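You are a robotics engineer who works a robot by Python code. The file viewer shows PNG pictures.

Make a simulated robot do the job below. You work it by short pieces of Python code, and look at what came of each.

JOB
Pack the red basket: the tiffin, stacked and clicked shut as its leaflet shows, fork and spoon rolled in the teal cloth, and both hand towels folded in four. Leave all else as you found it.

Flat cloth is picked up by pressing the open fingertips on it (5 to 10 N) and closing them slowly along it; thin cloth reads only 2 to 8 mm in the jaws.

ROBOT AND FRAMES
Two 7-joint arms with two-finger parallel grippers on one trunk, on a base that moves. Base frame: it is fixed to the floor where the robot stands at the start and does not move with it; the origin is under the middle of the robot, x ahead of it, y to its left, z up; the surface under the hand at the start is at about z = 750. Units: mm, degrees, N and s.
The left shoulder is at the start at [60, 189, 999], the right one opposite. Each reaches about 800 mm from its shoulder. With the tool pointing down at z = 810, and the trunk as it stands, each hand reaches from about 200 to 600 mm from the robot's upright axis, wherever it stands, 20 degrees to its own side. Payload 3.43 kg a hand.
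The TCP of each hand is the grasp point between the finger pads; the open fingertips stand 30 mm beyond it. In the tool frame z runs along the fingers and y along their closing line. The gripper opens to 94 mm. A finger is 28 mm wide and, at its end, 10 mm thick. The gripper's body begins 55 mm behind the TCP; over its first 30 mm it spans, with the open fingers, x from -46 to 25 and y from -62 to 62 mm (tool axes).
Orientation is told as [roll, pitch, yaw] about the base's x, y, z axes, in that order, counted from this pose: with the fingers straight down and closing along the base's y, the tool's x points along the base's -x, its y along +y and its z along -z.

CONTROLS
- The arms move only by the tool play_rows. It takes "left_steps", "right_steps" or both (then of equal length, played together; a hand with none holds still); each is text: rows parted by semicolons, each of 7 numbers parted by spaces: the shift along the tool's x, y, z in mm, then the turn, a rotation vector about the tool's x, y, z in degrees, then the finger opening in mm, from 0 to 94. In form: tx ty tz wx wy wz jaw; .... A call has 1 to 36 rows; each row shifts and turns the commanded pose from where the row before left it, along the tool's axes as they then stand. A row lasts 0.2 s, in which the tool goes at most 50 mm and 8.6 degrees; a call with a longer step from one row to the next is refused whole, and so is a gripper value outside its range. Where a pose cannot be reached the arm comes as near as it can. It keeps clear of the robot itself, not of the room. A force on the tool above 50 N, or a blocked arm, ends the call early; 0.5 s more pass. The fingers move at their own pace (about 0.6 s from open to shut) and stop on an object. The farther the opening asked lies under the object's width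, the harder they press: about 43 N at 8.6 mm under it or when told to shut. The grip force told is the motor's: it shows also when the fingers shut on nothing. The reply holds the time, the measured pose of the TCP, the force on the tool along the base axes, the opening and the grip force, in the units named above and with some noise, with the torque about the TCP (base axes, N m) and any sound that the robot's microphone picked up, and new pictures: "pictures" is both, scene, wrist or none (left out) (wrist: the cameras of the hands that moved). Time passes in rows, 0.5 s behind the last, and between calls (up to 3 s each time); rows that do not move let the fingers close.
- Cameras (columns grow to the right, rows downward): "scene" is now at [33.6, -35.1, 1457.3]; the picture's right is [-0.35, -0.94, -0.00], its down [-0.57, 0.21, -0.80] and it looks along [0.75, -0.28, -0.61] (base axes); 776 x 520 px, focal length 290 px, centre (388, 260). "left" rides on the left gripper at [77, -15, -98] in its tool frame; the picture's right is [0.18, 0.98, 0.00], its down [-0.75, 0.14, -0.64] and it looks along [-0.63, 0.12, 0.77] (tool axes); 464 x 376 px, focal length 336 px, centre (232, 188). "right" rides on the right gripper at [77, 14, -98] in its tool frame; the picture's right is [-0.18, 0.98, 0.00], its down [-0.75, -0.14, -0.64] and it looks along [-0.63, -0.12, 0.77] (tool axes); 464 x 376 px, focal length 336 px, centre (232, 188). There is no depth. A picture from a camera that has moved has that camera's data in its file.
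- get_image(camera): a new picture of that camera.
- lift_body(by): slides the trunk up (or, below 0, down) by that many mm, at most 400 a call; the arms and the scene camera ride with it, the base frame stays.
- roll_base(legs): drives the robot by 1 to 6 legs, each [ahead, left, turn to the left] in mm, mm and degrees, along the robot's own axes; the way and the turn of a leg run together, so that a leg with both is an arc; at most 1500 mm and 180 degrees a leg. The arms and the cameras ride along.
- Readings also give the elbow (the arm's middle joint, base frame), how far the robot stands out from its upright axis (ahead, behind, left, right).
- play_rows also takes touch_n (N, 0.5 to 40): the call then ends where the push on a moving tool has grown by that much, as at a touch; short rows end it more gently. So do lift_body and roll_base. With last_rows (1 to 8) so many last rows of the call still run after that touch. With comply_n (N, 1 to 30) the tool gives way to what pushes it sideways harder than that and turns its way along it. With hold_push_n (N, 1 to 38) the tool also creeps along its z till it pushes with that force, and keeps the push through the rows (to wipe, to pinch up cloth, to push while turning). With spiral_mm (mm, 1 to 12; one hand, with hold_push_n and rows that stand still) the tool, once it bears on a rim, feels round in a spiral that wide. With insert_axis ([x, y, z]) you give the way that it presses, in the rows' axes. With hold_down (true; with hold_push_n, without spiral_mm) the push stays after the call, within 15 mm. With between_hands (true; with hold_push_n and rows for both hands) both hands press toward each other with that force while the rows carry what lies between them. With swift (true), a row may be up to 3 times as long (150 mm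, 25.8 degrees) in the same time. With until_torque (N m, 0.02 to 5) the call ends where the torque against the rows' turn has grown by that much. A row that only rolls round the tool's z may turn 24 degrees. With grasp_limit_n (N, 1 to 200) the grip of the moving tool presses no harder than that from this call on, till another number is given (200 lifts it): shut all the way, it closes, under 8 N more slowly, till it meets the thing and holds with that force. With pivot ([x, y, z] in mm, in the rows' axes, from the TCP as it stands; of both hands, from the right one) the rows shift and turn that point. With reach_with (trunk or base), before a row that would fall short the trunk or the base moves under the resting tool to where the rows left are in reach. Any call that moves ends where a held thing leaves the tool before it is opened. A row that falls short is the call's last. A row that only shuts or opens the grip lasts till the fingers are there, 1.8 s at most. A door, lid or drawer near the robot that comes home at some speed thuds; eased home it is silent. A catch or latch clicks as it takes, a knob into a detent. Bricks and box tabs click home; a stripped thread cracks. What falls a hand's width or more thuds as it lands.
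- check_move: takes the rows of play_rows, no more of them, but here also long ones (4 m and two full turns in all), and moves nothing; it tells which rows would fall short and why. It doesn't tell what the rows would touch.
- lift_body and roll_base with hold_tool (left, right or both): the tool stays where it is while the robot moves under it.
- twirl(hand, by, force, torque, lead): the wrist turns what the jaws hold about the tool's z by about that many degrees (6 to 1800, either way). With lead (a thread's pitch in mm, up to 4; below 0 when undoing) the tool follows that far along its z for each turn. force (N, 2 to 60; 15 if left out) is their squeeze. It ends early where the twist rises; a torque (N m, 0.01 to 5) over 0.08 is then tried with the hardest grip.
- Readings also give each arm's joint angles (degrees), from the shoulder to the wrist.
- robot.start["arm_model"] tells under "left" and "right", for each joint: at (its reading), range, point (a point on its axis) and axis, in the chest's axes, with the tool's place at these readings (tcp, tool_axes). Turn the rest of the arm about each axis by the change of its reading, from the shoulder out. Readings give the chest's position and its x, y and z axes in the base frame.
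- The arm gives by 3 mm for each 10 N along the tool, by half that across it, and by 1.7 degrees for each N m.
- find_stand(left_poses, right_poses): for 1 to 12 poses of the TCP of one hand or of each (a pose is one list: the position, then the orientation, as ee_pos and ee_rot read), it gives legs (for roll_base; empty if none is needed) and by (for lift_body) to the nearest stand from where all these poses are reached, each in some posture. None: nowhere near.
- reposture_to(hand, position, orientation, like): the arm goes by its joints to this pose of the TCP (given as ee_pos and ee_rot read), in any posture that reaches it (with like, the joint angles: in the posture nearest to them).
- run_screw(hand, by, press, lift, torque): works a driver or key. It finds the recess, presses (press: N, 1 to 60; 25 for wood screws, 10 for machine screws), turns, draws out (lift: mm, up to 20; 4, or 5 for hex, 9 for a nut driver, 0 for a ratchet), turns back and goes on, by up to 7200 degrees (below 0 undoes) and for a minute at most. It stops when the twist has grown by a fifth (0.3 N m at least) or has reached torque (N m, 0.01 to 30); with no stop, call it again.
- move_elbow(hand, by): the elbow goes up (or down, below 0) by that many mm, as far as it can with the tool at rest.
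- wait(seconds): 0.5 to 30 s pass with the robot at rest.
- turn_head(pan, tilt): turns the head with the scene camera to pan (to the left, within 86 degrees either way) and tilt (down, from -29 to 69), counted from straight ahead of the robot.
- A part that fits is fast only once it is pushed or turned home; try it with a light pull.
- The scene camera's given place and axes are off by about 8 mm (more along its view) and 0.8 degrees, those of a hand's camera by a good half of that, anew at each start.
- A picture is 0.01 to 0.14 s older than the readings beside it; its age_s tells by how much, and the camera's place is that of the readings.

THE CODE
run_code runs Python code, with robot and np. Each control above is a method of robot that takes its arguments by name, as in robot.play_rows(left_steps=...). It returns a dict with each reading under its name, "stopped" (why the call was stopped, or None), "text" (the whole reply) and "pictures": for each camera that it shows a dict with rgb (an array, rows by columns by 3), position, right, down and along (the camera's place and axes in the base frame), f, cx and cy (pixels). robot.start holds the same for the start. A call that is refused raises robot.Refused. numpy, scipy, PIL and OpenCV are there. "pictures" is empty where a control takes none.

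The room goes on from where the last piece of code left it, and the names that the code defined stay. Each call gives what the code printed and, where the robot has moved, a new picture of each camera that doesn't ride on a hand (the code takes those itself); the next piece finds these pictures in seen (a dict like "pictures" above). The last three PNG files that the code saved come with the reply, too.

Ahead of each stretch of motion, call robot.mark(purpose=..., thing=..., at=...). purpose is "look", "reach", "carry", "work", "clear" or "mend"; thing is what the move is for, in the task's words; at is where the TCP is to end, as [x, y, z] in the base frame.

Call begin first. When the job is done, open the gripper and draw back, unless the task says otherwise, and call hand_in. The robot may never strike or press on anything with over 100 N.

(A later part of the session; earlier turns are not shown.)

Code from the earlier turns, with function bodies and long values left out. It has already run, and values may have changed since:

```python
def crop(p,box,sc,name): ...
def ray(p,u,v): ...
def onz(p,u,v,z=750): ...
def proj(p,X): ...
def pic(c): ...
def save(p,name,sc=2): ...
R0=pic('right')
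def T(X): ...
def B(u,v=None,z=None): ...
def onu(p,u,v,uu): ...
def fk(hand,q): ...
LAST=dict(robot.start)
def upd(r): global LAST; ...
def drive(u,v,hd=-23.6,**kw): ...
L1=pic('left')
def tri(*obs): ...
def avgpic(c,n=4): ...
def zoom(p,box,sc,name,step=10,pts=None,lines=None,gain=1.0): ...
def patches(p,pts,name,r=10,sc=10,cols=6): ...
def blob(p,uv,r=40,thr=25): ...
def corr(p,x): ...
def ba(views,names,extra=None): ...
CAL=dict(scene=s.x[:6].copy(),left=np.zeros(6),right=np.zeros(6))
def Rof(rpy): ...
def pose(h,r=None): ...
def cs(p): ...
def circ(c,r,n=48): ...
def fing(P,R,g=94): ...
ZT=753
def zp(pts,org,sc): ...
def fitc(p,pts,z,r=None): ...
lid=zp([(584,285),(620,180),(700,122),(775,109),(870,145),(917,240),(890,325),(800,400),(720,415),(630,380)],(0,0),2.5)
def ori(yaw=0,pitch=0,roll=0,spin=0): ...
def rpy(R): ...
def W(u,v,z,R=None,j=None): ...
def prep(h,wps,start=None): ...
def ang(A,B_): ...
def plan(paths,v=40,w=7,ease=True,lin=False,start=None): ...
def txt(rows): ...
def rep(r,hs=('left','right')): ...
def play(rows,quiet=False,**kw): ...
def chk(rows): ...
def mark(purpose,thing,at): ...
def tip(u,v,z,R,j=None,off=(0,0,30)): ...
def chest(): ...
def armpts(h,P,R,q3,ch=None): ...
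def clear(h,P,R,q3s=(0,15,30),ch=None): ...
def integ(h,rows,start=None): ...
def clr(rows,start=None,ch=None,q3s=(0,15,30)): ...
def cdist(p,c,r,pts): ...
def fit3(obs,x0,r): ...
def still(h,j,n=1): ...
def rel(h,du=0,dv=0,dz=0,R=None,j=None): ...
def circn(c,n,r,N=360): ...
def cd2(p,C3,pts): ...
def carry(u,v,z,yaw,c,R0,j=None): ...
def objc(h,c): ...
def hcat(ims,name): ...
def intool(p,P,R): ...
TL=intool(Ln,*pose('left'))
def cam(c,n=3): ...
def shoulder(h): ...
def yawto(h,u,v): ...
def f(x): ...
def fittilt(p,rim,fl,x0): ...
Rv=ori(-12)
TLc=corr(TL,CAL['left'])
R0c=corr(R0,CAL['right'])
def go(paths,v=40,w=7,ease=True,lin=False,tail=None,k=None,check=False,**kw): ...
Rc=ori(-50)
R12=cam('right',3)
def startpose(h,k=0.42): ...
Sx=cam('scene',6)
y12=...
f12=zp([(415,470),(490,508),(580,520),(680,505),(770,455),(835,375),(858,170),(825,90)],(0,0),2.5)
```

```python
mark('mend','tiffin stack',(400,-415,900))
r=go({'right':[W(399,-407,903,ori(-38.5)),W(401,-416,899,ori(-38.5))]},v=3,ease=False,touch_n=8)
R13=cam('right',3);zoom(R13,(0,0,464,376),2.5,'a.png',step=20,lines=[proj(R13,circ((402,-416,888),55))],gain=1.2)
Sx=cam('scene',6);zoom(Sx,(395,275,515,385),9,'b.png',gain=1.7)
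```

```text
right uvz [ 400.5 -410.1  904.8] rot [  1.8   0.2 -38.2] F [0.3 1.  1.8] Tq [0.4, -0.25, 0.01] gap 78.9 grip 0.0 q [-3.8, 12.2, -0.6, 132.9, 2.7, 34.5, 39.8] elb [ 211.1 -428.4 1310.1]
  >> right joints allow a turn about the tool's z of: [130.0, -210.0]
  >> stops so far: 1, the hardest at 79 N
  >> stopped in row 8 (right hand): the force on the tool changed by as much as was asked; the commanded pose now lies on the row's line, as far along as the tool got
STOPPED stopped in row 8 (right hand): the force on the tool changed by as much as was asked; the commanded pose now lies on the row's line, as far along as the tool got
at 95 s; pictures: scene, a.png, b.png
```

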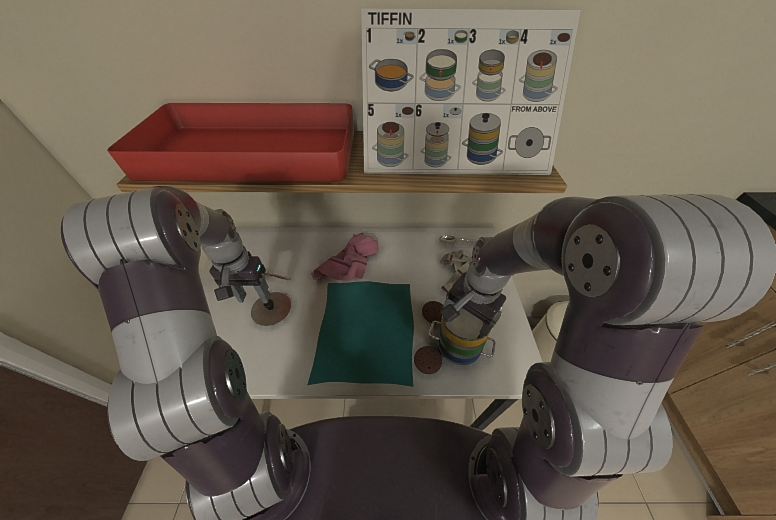

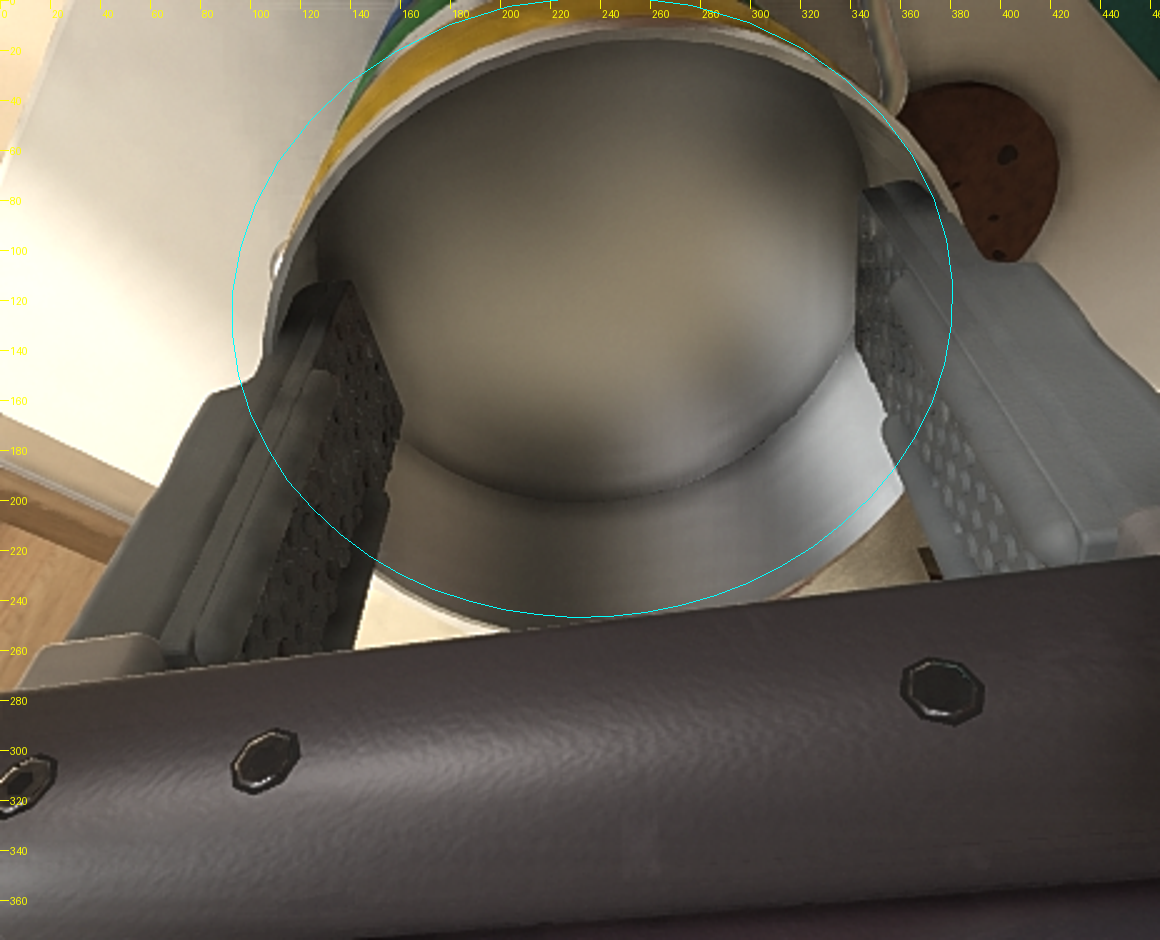

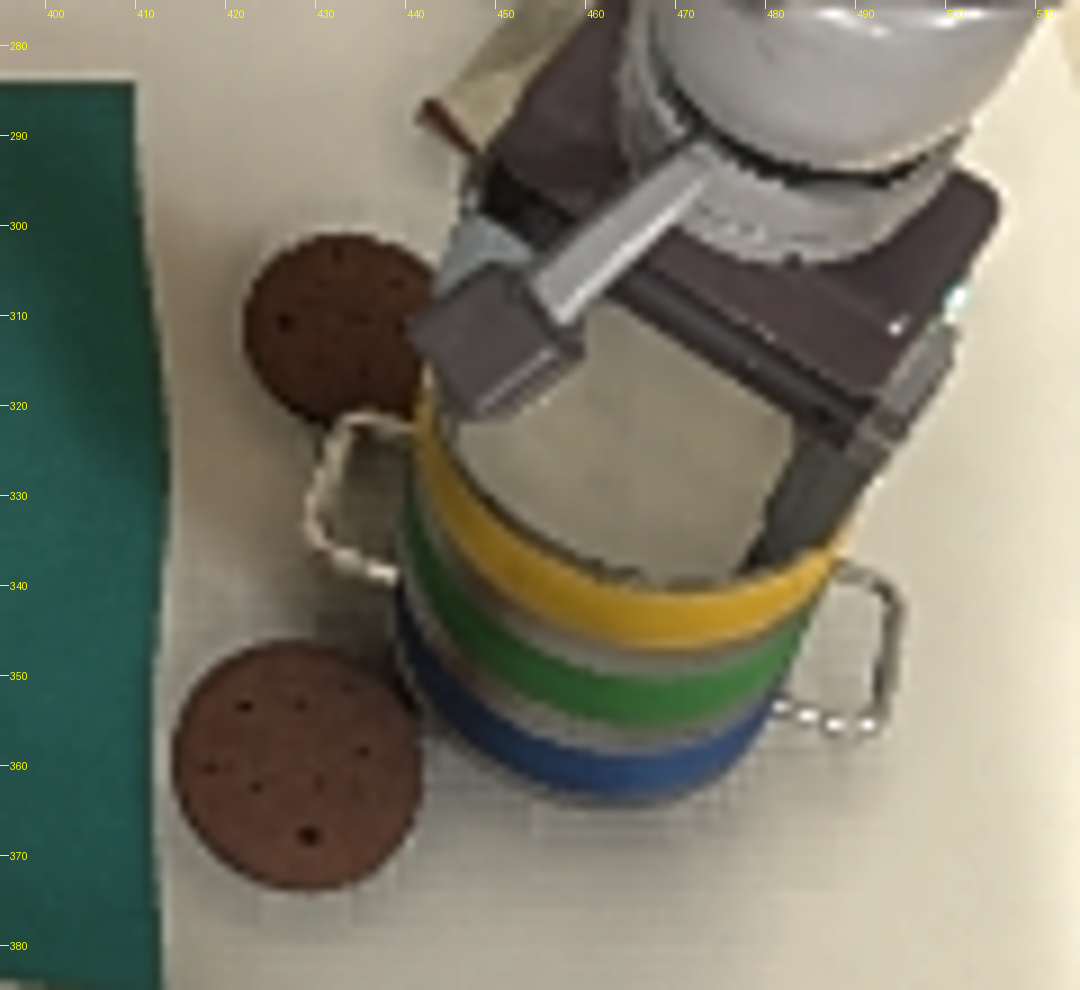

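```python
r=play({'right':[[0]*6+[75],[0]*6+[70],[0]*6+[64],[0]*6+[64]]})
R14=cam('right',3);zoom(R14,(0,0,464,376),2.5,'a.png',step=20,gain=1.2)
```

```text
right uvz [ 398.7 -409.8  903.4] rot [  0.1  -0.3 -38.4] F [-0.1  0.1  0.1] Tq [-0.01, -0.02, 0.01] gap 64.0 grip 0.1 q [-5.1, 12.4, -0.5, 132.8, -0.3, 34.9, 43.7] elb [ 212.6 -426.4 1310.2]
  >> left_mean force: [0.1, -0.24, -0.06]
  >> right_mean force: [-0.05, -0.36, 1.19]
  >> right joints allow a turn about the tool's z of: [130.0, -210.0]
  >> stops so far: 1, the hardest at 79 N
at 99 s; pictures: scene, a.png
```

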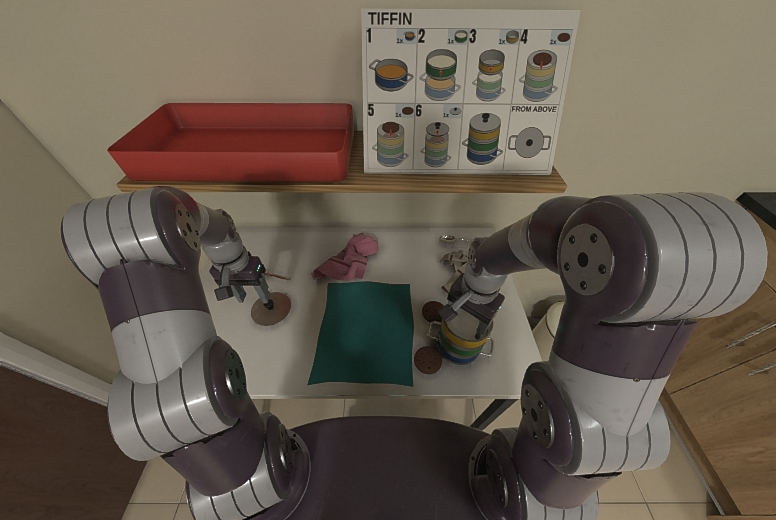

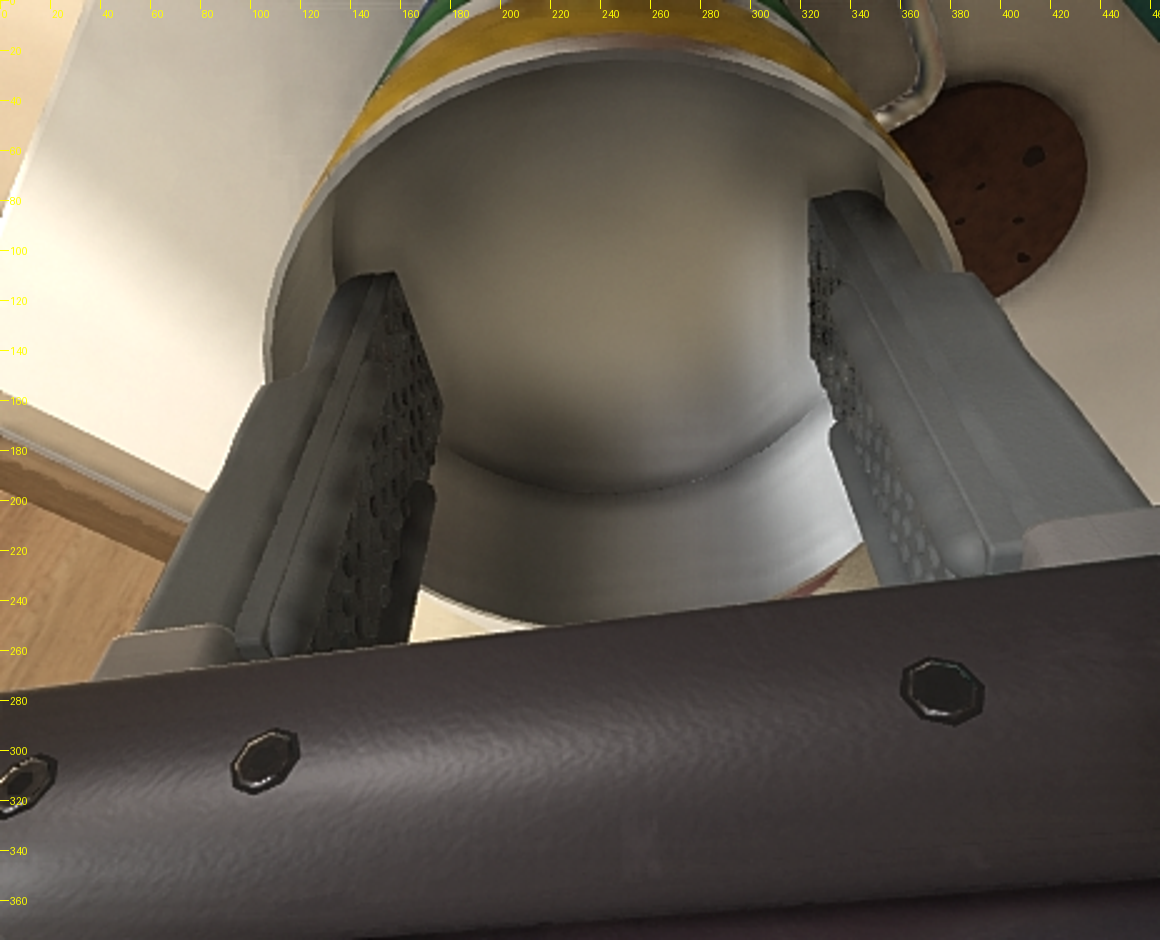

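```python
y14=zp([(600,50),(480,78),(370,143),(300,225),(263,340),(425,590),(530,625),(962,265),(915,175),(840,105),(760,66),(670,48)],(0,0),2.5)
f14=zp([(333,250),(450,453),(530,484),(620,493),(720,471),(800,420),(880,170)],(0,0),2.5)
x=fittilt(R14,y14,f14,[400,-416,888]);yc3,e=fit3([(R14,y14)],[400,-416,888],55);print(yc3,e)
Rw=ori(-38.4)
if abs(x[3])<2.5 and abs(x[4])<2.5:
    r=go({'right':[W(yc3[0],yc3[1],897,Rw,70)]},v=5,tail=[78,86,94,94])
    r=go({'right':[rel('right',0,0,12)]},v=4,tail=[None]*3)
    Sx=cam('scene',6);zoom(Sx,(395,275,515,385),9,'b.png',gain=1.7)
```

```text
[ 406.6 -418.2  887.4    0.7   -0.1   39.9] [ 0.2  0.7  0.8  0.2 -1.1 -0.2 -0.   0.8  0.8 -0.3 -1.  -0.8  0.4 -0.4  0.5  0.2 -0.3  0.1 -0.7]
[ 406.7 -418.3  887.3] 0.75
right uvz [ 406.9 -418.9  896.5] rot [ -0.1   0.3 -38.4] F [ 1.  -0.5 -1. ] Tq [-0.04, -0.03, 0.0] gap 83.8 grip 0.0 q [-3.1, 14.5, -0.1, 131.0, 0.2, 34.8, 41.3] elb [ 224.6 -429.2 1304.9]
  >> left_mean force: [0.13, -0.25, -0.03]
  >> right_mean force: [0.39, 0.37, -1.09]
  >> right joints allow a turn about the tool's z of: [130.0, -210.0]
  >> stops so far: 1, the hardest at 79 N
right uvz [ 407.1 -419.6  907.4] rot [ -0.1   0.4 -38.3] F [-0.3 -0.1 -5.8] Tq [-0.0, -0.04, 0.01] gap 83.8 grip 0.1 q [-2.9, 13.4, -1.0, 130.6, 0.3, 37.2, 41.1] elb [ 216.2 -430.4 1309. ]
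  >> left_mean force: [0.18, -0.26, -0.01]
  >> right_mean force: [-0.25, -0.02, -5.89]
  >> right joints allow a turn about the tool's z of: [130.0, -210.0]
  >> stops so far: 1, the hardest at 79 N
at 115 s; pictures: scene, b.png
```

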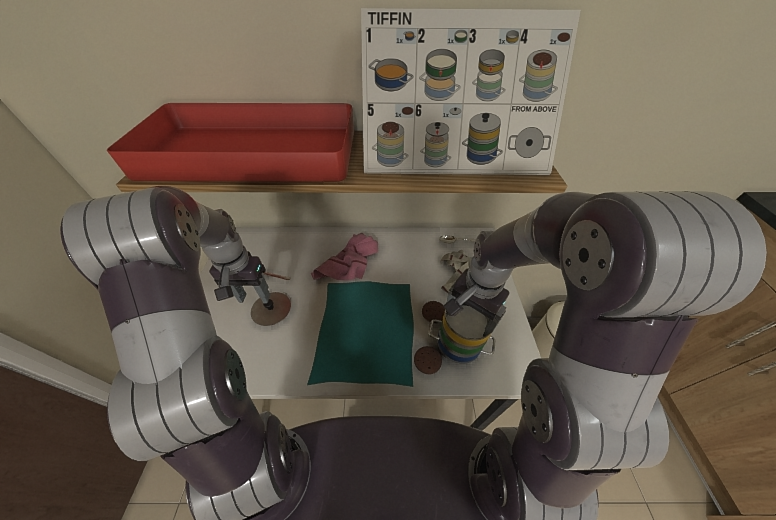

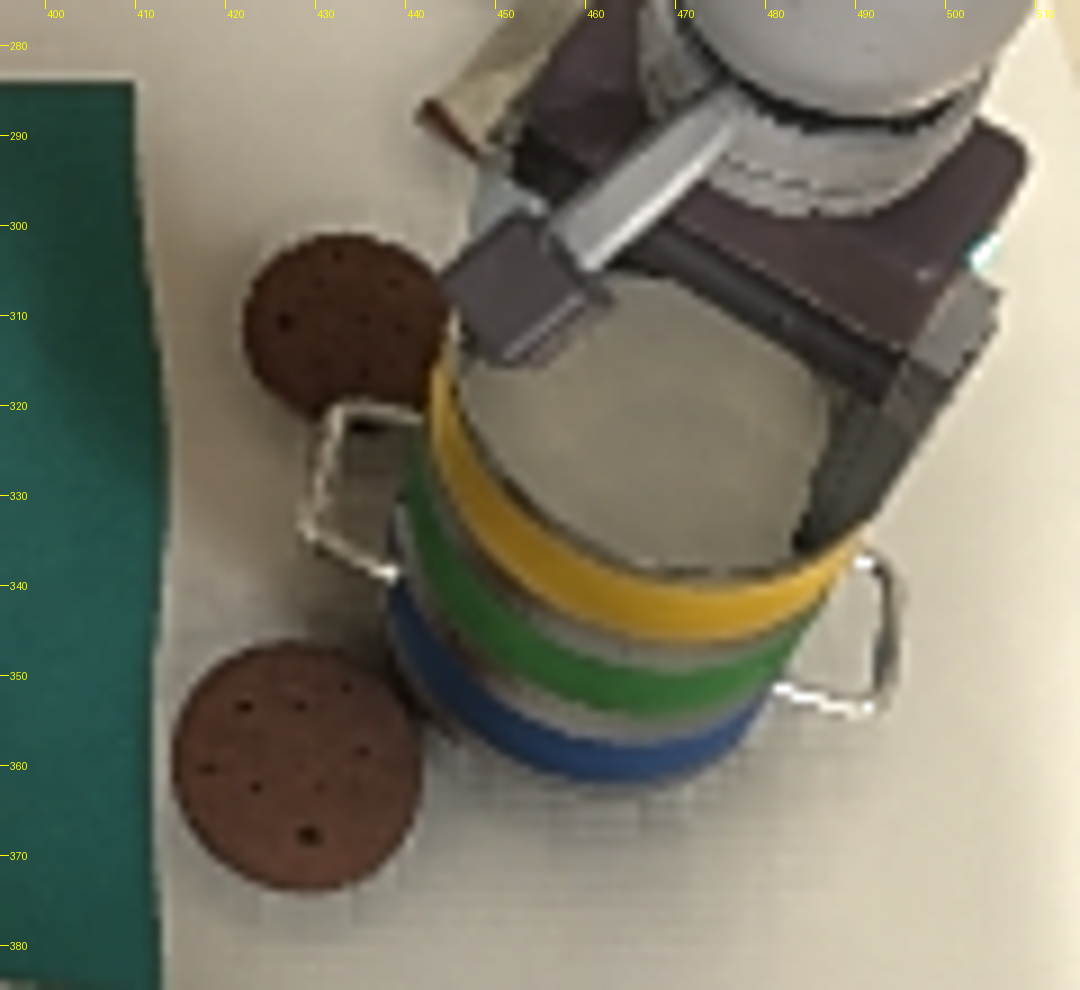

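```python
mark('mend','tiffin stack',(425,-490,897))
r=go({'right':[W(425,-490,905,ori(-18))]},v=18,w=5,quiet=True)
r=go({'right':[rel('right',0,0,-14)]},v=2.5,ease=False,touch_n=5)
ST=T(pose('right')[0])
r=play(still('right',66,1),quiet=True)
c2=cam('scene',4);m1=blob(c2,(428,360));m2=blob(c2,(434,311));print(T(onz(c2,*m1[0],760)),T(onz(c2,*m2[0],760)))
zoom(c2,(395,275,535,385),8,'b.png',gain=1.7)
```

```text
right uvz [ 425.1 -490.   896.6] rot [  0.    0.1 -18.2] F [ 0.7 -0.6 -0.1] Tq [-0.06, 0.13, 0.02] gap 83.8 grip 0.1 q [10.0, 17.4, 0.0, 126.0, 0.1, 36.6, 8.1] elb [ 238.3 -457.9 1299. ]
  >> right joints allow a turn about the tool's z of: [160.0, -180.0]
  >> stops so far: 1, the hardest at 79 N
  >> stopped in row 6 (right hand): the force on the tool changed by as much as was asked; the commanded pose now lies on the row's line, as far along as the tool got
STOPPED stopped in row 6 (right hand): the force on the tool changed by as much as was asked; the commanded pose now lies on the row's line, as far along as the tool got
[ 358.8 -338.9  760. ] [ 498.3 -366.8  760. ]
at 120 s; pictures: scene, b.png
```

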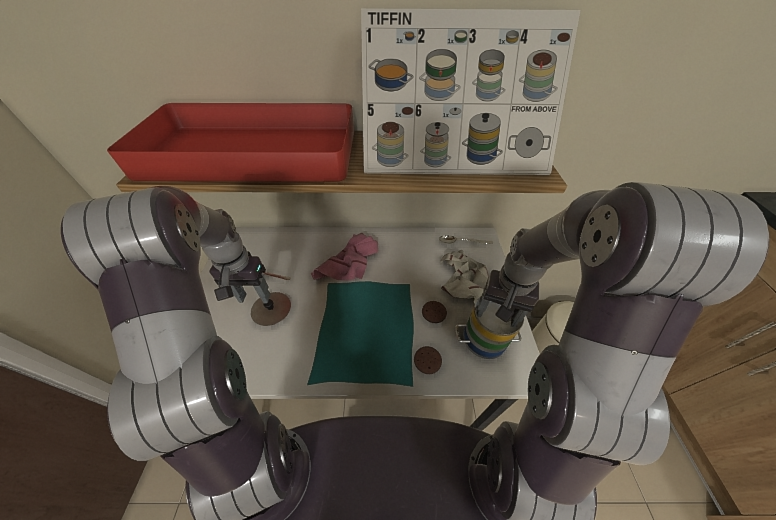

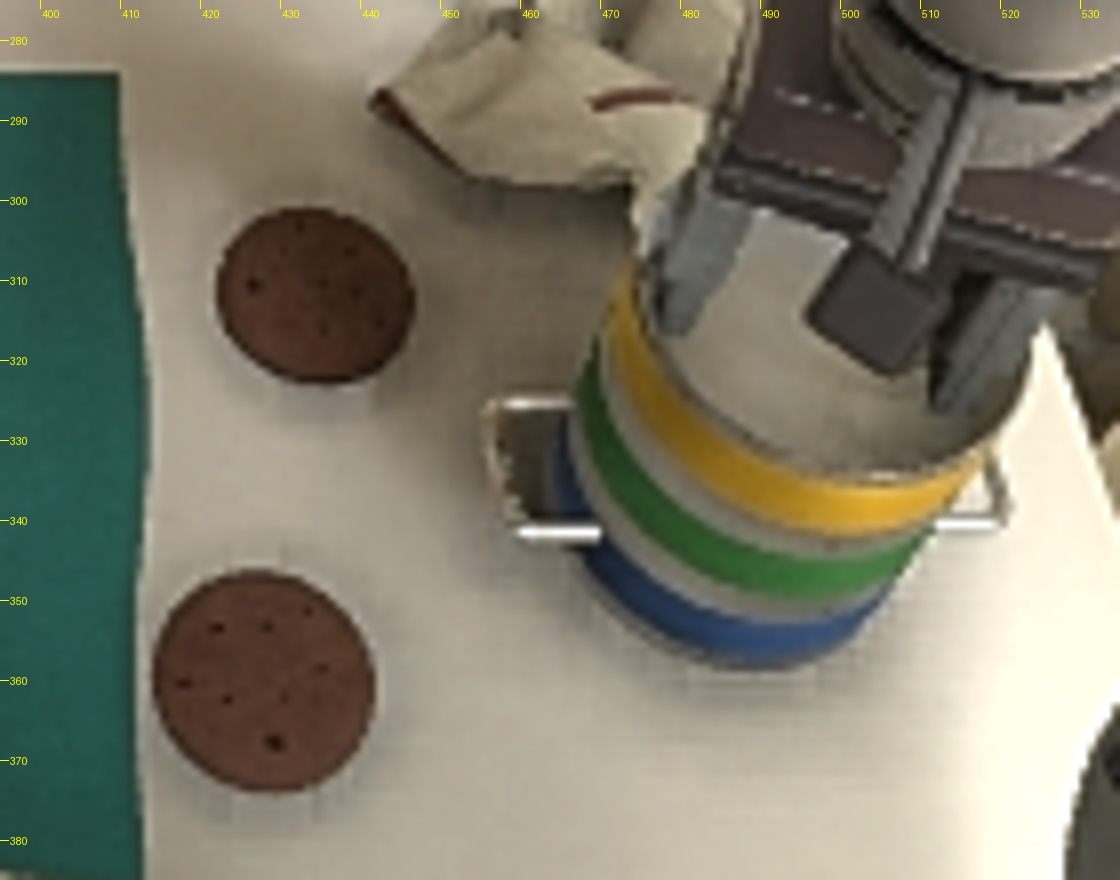

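```python
def gpts(j,h='right'):
    Q=[]
    for sg in(-1,1):
        for x_ in(-13.5,0,13.5):
            for z_,t in((30,0),(30,8),(24,10),(12,10),(2,14.5),(-15,14.5),(-35,14.5),(-55,14.5)): Q.append((x_,sg*(j/2+t),z_))
    for x_ in np.linspace(-46,25,5):
        for y_ in np.linspace(-62,62,7):
            for z_ in(-55,-70,-90): Q.append((x_,y_,z_))
    cy=14 if h=='right' else -14
    for x_ in(60,100):
        for y_ in(cy-20,cy+20):
            for z_ in(-85,-125): Q.append((x_,y_,z_))
    return np.array(Q,float)
CYL=[[425,-490,55,888]]
def gclear(rows,start=None,cyl=None):
    for h,x in rows.items():
        out=[];prev=(start or {}).get(h) or pose(h)
        for (P,R),row in zip(integ(h,x,(start or {}).get(h)),x):
            m=1e9
            for a in(0.5,1):
                Q=T(P*a+prev[0]*(1-a)+gpts(row[6],h)@R.T)
                for u_,v_,r_,z_ in (cyl or CYL):
                    m=min(m,np.hypot(np.maximum(0,np.hypot(Q[:,0]-u_,Q[:,1]-v_)-r_),np.maximum(0,Q[:,2]-z_)).min())
            out.append(int(m));prev=(P,R)
        print(h,'gap to stack per row',out,'lowest %.0f'%Q[:,2].min())
Rc=ori(-88)
rows=plan({'right':[W(425,-490,940,ori(-18)),W(415,-465,955,ori(-30),70),W(375,-365,925,ori(-70),86),W(360,-336,825,Rc,86)]},v=[22,35,40,35])
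gclear(rows);chk(rows);print(np.array([T(p) for p,_ in integ('right',rows['right'])]))
```

```text
right gap to stack per row [0, 2, 20, 31, 36, 34, 30, 32, 45, 62, 70, 71, 56, 53] lowest 795
14 rows: every row is in reach
[[ 424.9 -489.8  909.5]
 [ 425.  -490.   931.3]
 [ 424.1 -487.7  945. ]
 [ 417.5 -471.4  954. ]
 [ 411.1 -455.2  954.6]
 [ 404.4 -437.7  952.6]
 [ 397.2 -419.2  948.8]
 [ 390.1 -400.9  943.4]
 [ 383.3 -383.9  936.5]
 [ 377.  -369.3  928.3]
 [ 371.6 -357.8  914.6]
 [ 366.6 -347.9  884.9]
 [ 362.1 -339.5  845.7]
 [ 360.  -336.   825. ]]
at 120 s; pictures: scene
```

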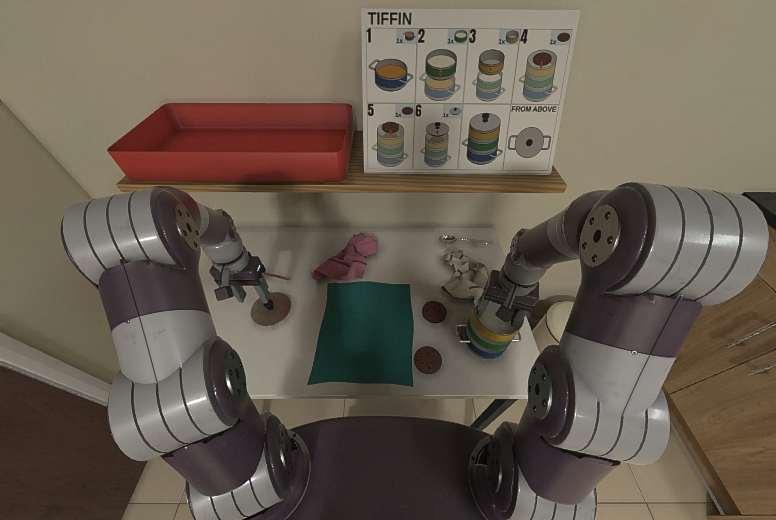

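```python
mark('reach','biscuit',(360,-336,785))
r=play(rows)
R15=cam('right',3);zoom(R15,(0,0,464,376),2.5,'a.png',step=20,lines=[proj(R15,circ((360,-337,759),35.5))],gain=1.2)
```

```text
right uvz [ 359.3 -336.1  825.2] rot [  0.    0.  -88.2] F [-0.4 -0.1  0. ] Tq [0.0, -0.05, 0.01] gap 84.8 grip 0.1 q [-21.8, 16.6, 10.5, 134.9, 0.0, 17.9, 110.0] elb [ 249.  -380.1 1277. ]
  >> right joints allow a turn about the tool's z of: [60.0, -280.0]
  >> stops so far: 1, the hardest at 79 N
at 123 s; pictures: scene, a.png
```

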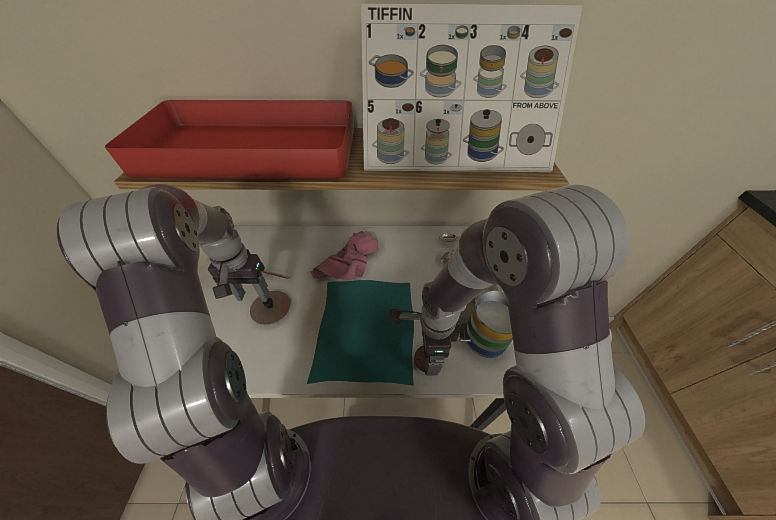

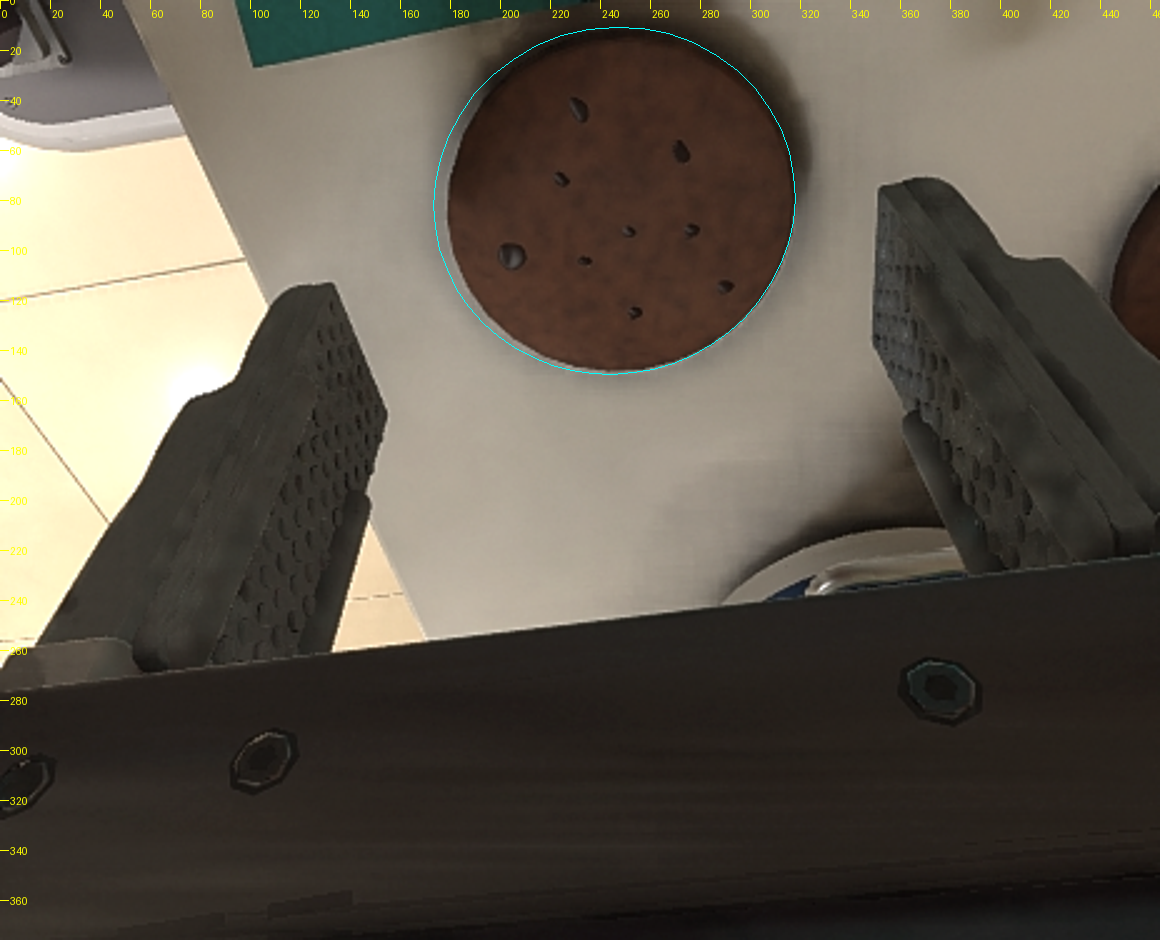

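```python
r=go({'right':[W(361.3,-337.3,792,Rc,84)]},v=18,quiet=True)
r=go({'right':[W(361.3,-337.3,776,Rc,84)]},v=2.5,ease=False,touch_n=3)
r=play(still('right',0,1),grasp_limit_n=8)
```

```text
right uvz [ 361.1 -337.7  781. ] rot [ -0.1  -0.1 -87.7] F [-0.2  0.4  0.3] Tq [-0.05, -0.02, 0.01] gap 84.8 grip 0.1 q [-21.4, 23.4, 15.0, 132.3, -0.4, 9.4, 109.5] elb [ 287.8 -366.2 1247.8]
  >> right joints allow a turn about the tool's z of: [60.0, -280.0]
  >> stops so far: 1, the hardest at 79 N
  >> stopped in row 7 (right hand): the force on the tool changed by as much as was asked; the commanded pose now lies on the row's line, as far along as the tool got
STOPPED stopped in row 7 (right hand): the force on the tool changed by as much as was asked; the commanded pose now lies on the row's line, as far along as the tool got
right uvz [ 361.4 -337.4  781.1] rot [ -0.3   0.1 -87.6] F [-0.8  0.8  2.8] Tq [0.02, -0.09, 0.03] gap 68.3 grip 5.3 q [-21.2, 23.5, 14.9, 132.2, 1.0, 9.6, 107.9] elb [ 288.1 -367.4 1248.1]
  >> left_mean force: [0.09, -0.18, 0.22]
  >> right_mean force: [-0.23, 0.3, 0.98]
  >> right joints allow a turn about the tool's z of: [60.0, -280.0]
  >> stops so far: 1, the hardest at 79 N
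at 128 s; pictures: scene
```

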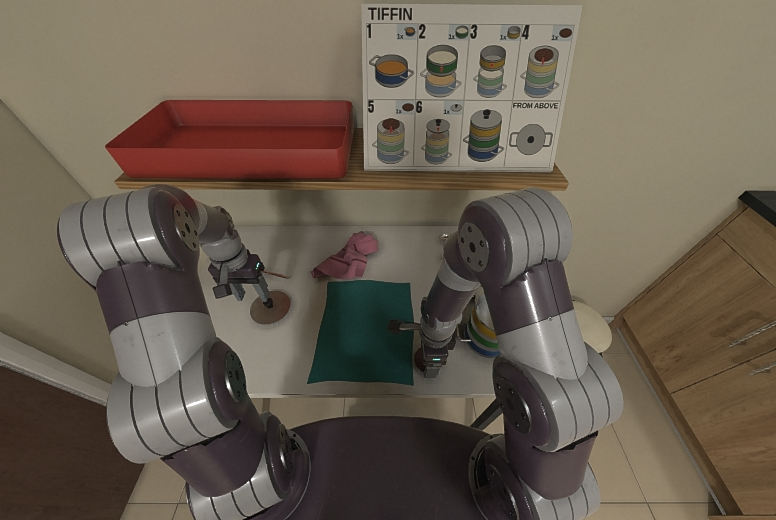

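```python
rows=plan({'right':[rel('right',0,0,30),W(370,-350,905,Rc),W(395,-410,945,Rc),W(425,-490,938,Rc)]},v=[15,40,35,30]);gclear(rows)
mark('carry','biscuit',(425,-490,880))
r=play(rows)
R16=cam('right',3);zoom(R16,(0,0,464,376),2.5,'a.png',step=20,lines=[proj(R16,circ((425,-490,887.5),55))],gain=1.2)
```

```text
right gap to stack per row [54, 54, 53, 52, 67, 62, 38, 26, 26, 22, 20] lowest 908
right uvz [ 424.2 -490.6  938.1] rot [  0.1   0.  -88. ] F [-0.2  0.   0. ] Tq [-0.02, -0.03, 0.01] gap 68.3 grip 4.9 q [10.1, 10.7, 0.6, 122.0, 0.1, 46.4, 77.8] elb [ 204.9 -451.8 1304.2]
  >> right joints allow a turn about the tool's z of: [90.0, -250.0]
  >> stops so far: 1, the hardest at 79 N
at 130 s; pictures: scene, a.png
```

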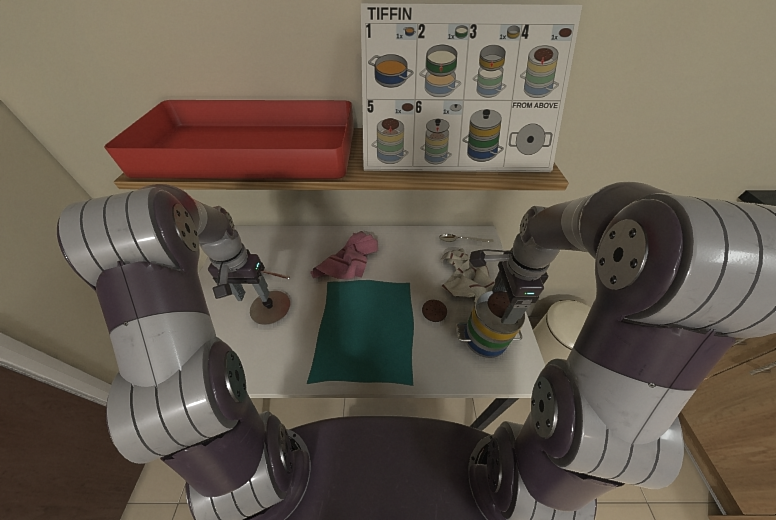

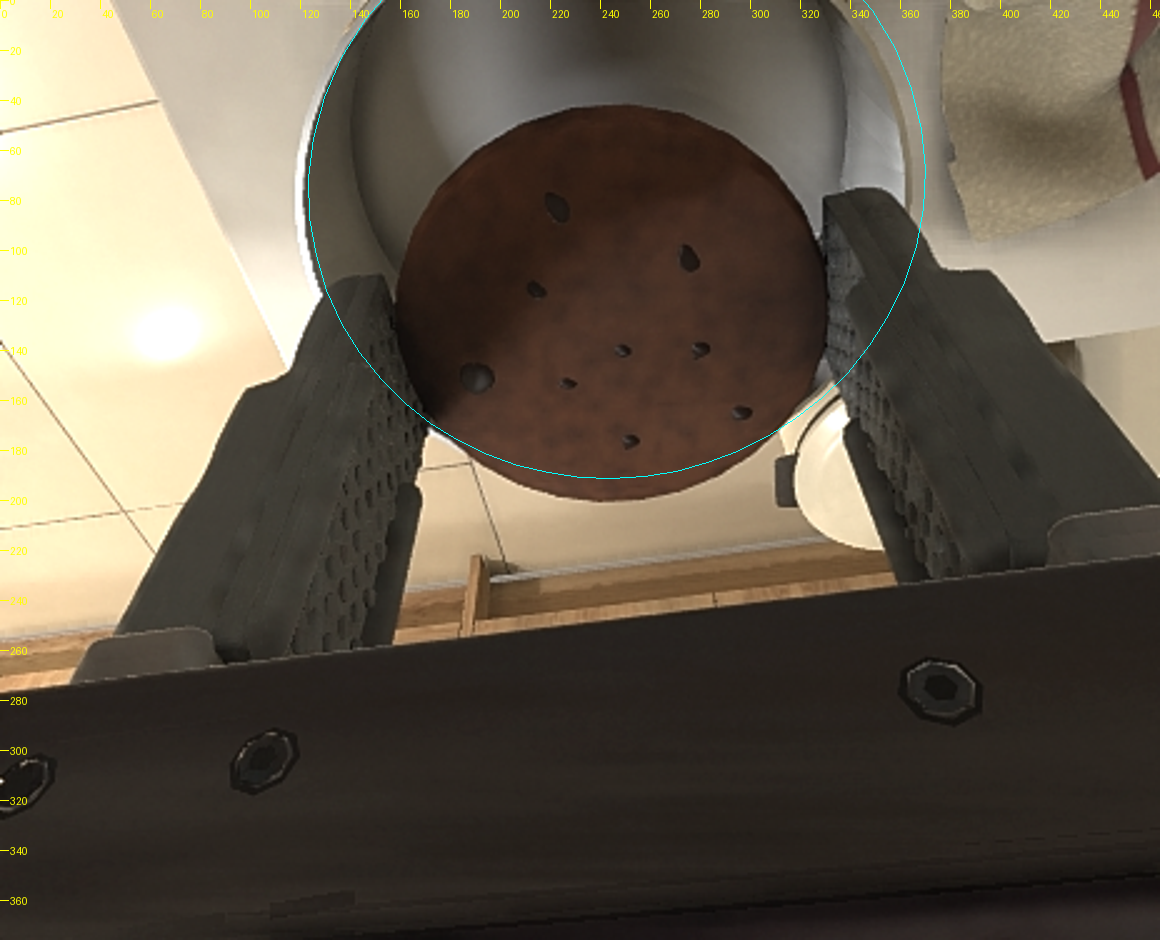

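```python
y16=zp([(372,3),(322,75),(296,170),(302,250),(320,297),(432,428),(790,418),(830,385),(913,180),(900,90),(858,8)],(0,0),2.5)
YC,e=fit3([(R16,y16)],[423,-490,887],55);print(YC,e)
r=go({'right':[W(YC[0],YC[1],915,Rc),W(YC[0],YC[1],894,Rc)]},v=12,quiet=True);print(T(pose('right')[0]))
r=go({'right':[W(YC[0],YC[1],875,Rc)]},v=3,ease=False,touch_n=2.5)
```

```text
[ 423.1 -490.   887.6] 0.75
[ 422.9 -489.6  893.6]
right uvz [ 422.8 -489.2  890.6] rot [  0.1  -0.2 -88. ] F [ 0.1 -0.1  0.3] Tq [0.0, 0.0, 0.01] gap 68.3 grip 5.4 q [9.8, 14.1, 5.0, 124.0, -0.3, 36.7, 78.5] elb [ 233.3 -456.9 1291.8]
  >> right joints allow a turn about the tool's z of: [90.0, -250.0]
  >> stops so far: 1, the hardest at 79 N
  >> stopped in row 3 (right hand): the force on the tool changed by as much as was asked; the commanded pose now lies on the row's line, as far along as the tool got
STOPPED stopped in row 3 (right hand): the force on the tool changed by as much as was asked; the commanded pose now lies on the row's line, as far along as the tool got
at 133 s; pictures: scene
```

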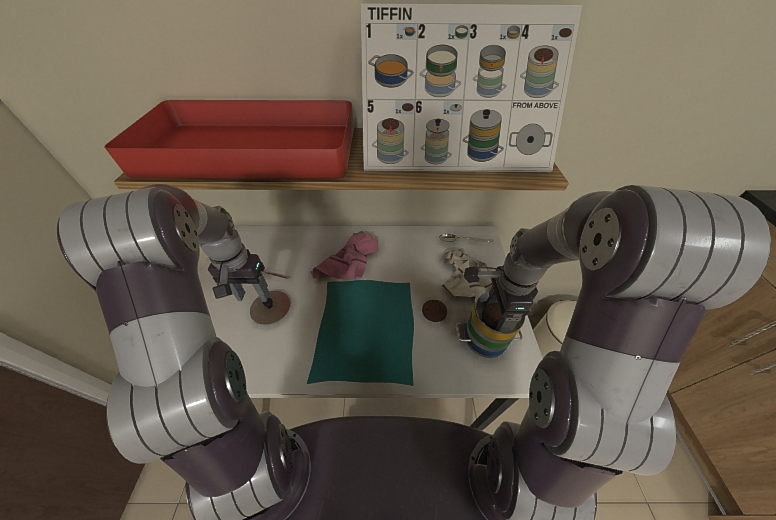

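```python
CYL=[[423,-490,55,888]]
r=play(still('right',75,2),quiet=True,grasp_limit_n=8)
rows=plan({'right':[W(YC[0],YC[1],940,Rc),W(445,-455,952,Rc,84),W(490,-380,915,Rc,84),W(501,-364,820,Rc,84)]},v=[22,35,40,35]);gclear(rows);clr(rows)
mark('reach','biscuit',(501,-364,782))
r=play(rows)
R17=cam('right',3);zoom(R17,(0,0,464,376),2.5,'a.png',step=20,lines=[proj(R17,circ((501,-364.5,757),34.5))],gain=1.2)
```

```text
right gap to stack per row [0, 0, 16, 28, 27, 21, 37, 48, 25, 24] lowest 790
right clear min 69 at row 7 of 10, end 80; wrist dist max 401
right uvz [ 501.1 -363.7  821.7] rot [  0.1   0.1 -88. ] F [-0.1 -0.3  0.2] Tq [0.03, 0.0, 0.01] gap 84.2 grip 0.1 q [-10.3, 32.4, 7.7, 106.0, 0.2, 33.7, 98.1] elb [ 322.  -397.3 1233. ]
  >> right joints allow a turn about the tool's z of: [70.0, -270.0]
  >> stops so far: 1, the hardest at 79 N
at 136 s; pictures: scene, a.png
```

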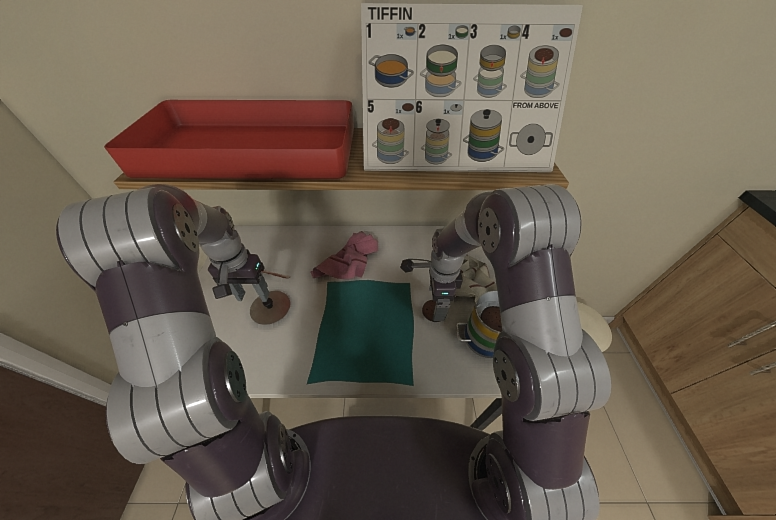

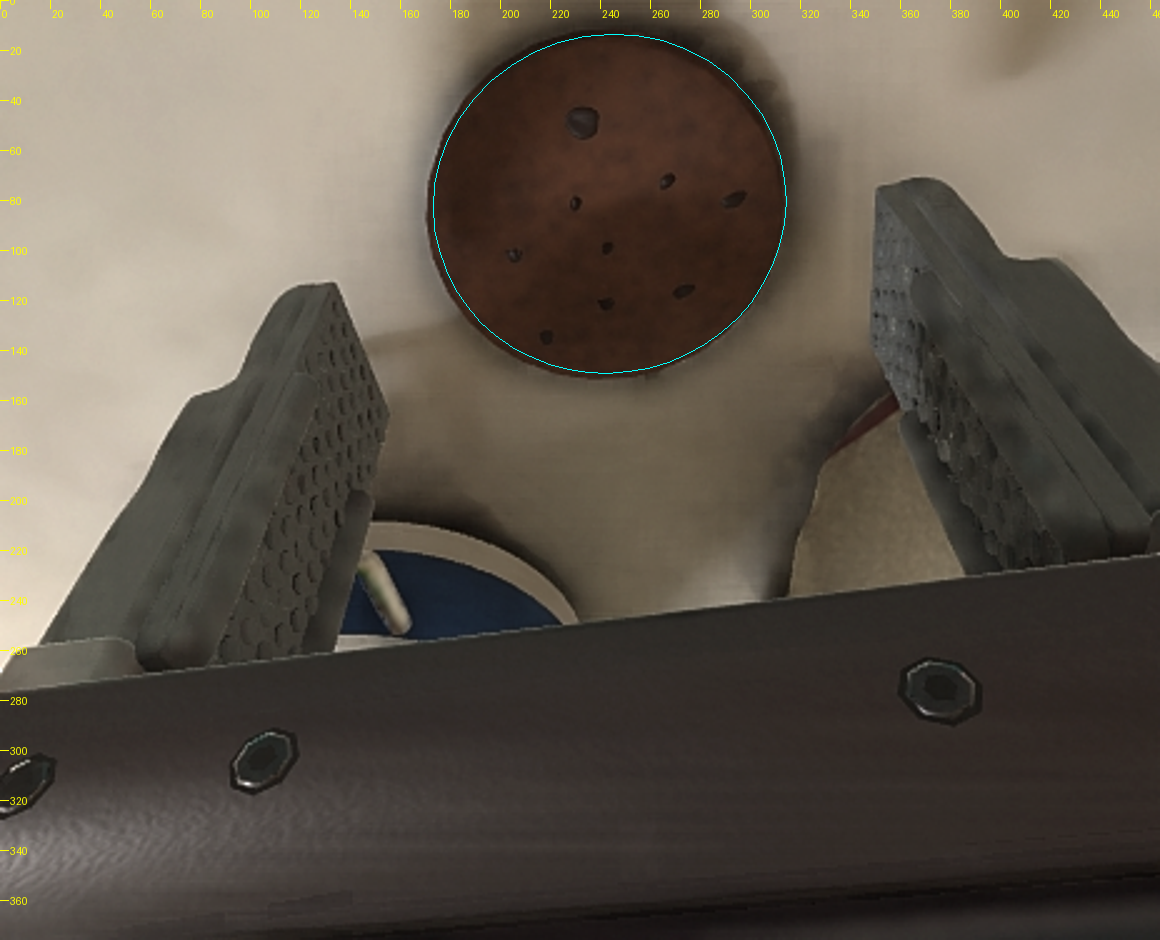

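```python
r=go({'right':[W(500.4,-365,790,Rc,84)]},v=18,quiet=True)
r=go({'right':[W(500.4,-365,776,Rc,84)]},v=2.5,ease=False,touch_n=3)
r=play(still('right',0,1),grasp_limit_n=8)
L10=cam('left',3);zoom(L10,(130,30,360,240),5,'a.png',step=20,gain=1.6)
```

```text
right uvz [ 500.8 -364.8  781.6] rot [ -0.1   0.1 -88.1] F [-0.1 -0.   0.2] Tq [0.0, -0.01, 0.01] gap 84.2 grip 0.0 q [-10.2, 36.8, 10.2, 104.7, 0.2, 28.2, 98.1] elb [ 343.2 -393.5 1209. ]
  >> right joints allow a turn about the tool's z of: [70.0, -270.0]
  >> stops so far: 1, the hardest at 79 N
  >> stopped in row 6 (right hand): the force on the tool changed by as much as was asked; the commanded pose now lies on the row's line, as far along as the tool got
STOPPED stopped in row 6 (right hand): the force on the tool changed by as much as was asked; the commanded pose now lies on the row's line, as far along as the tool got
right uvz [ 500.5 -364.7  781.7] rot [  0.    0.  -88.1] F [-0.8 -0.   1.5] Tq [-0.03, -0.08, 0.0] gap 68.0 grip 6.7 q [-10.2, 36.8, 10.3, 104.7, 0.0, 28.2, 98.4] elb [ 343.2 -393.5 1209. ]
  >> left_mean force: [0.19, 0.02, 0.15]
  >> right_mean force: [-0.23, 0.3, 0.49]
  >> right joints allow a turn about the tool's z of: [70.0, -270.0]
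  >> stops so far: 1, the hardest at 79 N
at 140 s; pictures: scene, a.png
```

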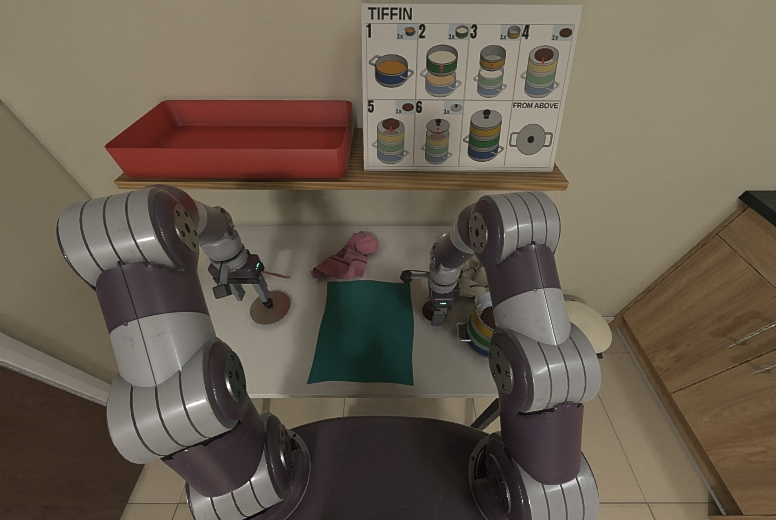

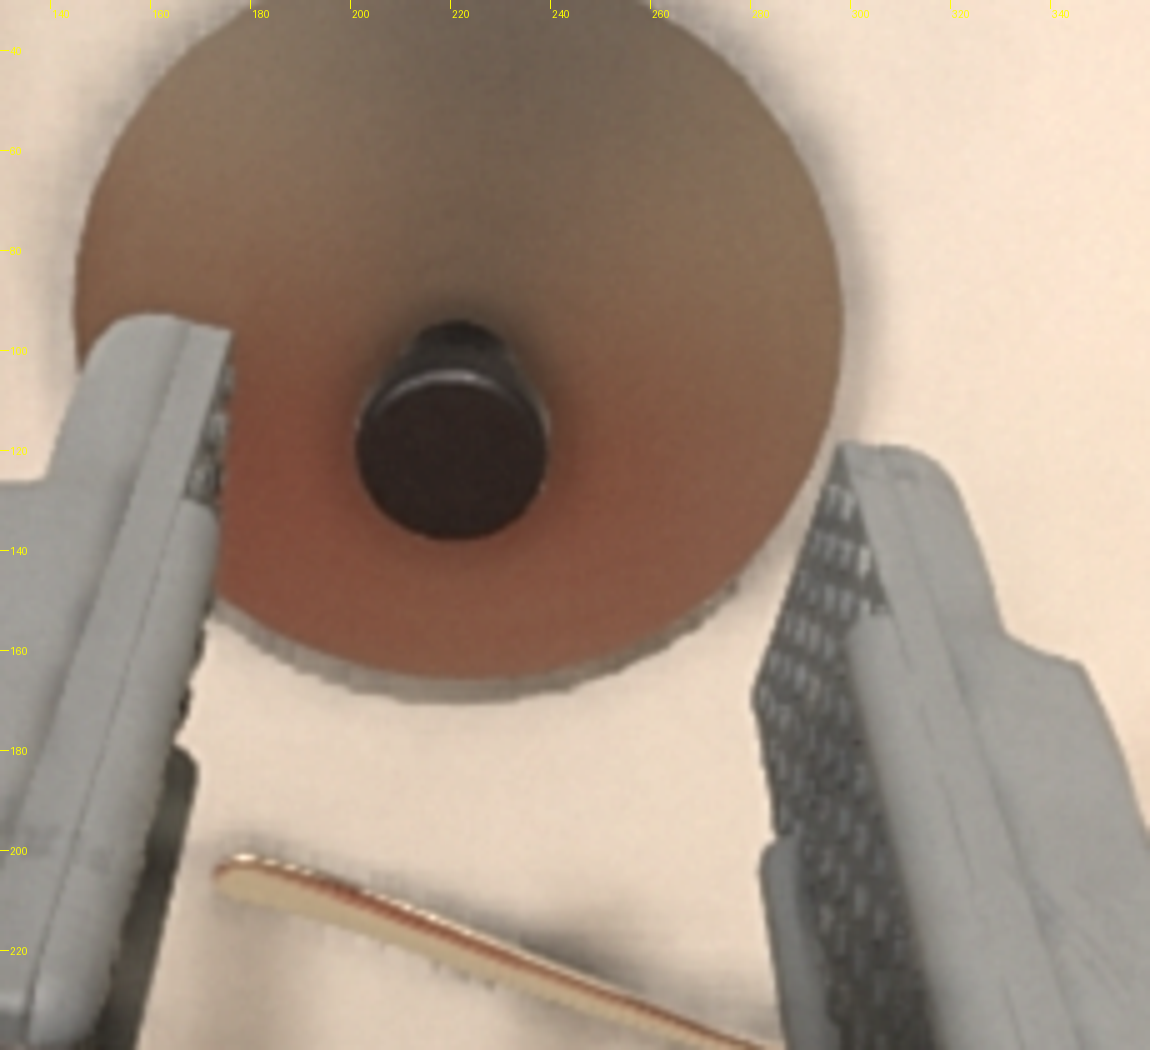

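```python
o=(130,30)
lid2=zp([(230,8),(150,85),(95,190),(75,290),(225,600),(330,655),(460,679),(600,659),(720,595),(815,465),(844,320),(820,190),(750,85),(660,12)],o,5)
L1c=corr(L1,CAL['left'])
LC,e=fit3([(L10,lid2),(L1c,lid)],[500,94,762,55],None);print(LC,e)
kn2=zp([(357,450),(380,510),(450,541),(520,515),(548,450),(520,395),(450,371),(385,395)],o,5)
kn1=zp([(718,318),(735,347),(760,354),(790,340),(801,312),(785,288),(755,281)],(0,0),2.5)
KC,e=fit3([(L10,kn2),(L1c,kn1)],[500,94,790,12],None);print(KC,e)
```

```text
[505.9  93.6 758.2  55.9] 0.59
[505.5  93.7 784.8  12.8] 0.8
at 140 s; pictures: none, as the robot has not moved
```

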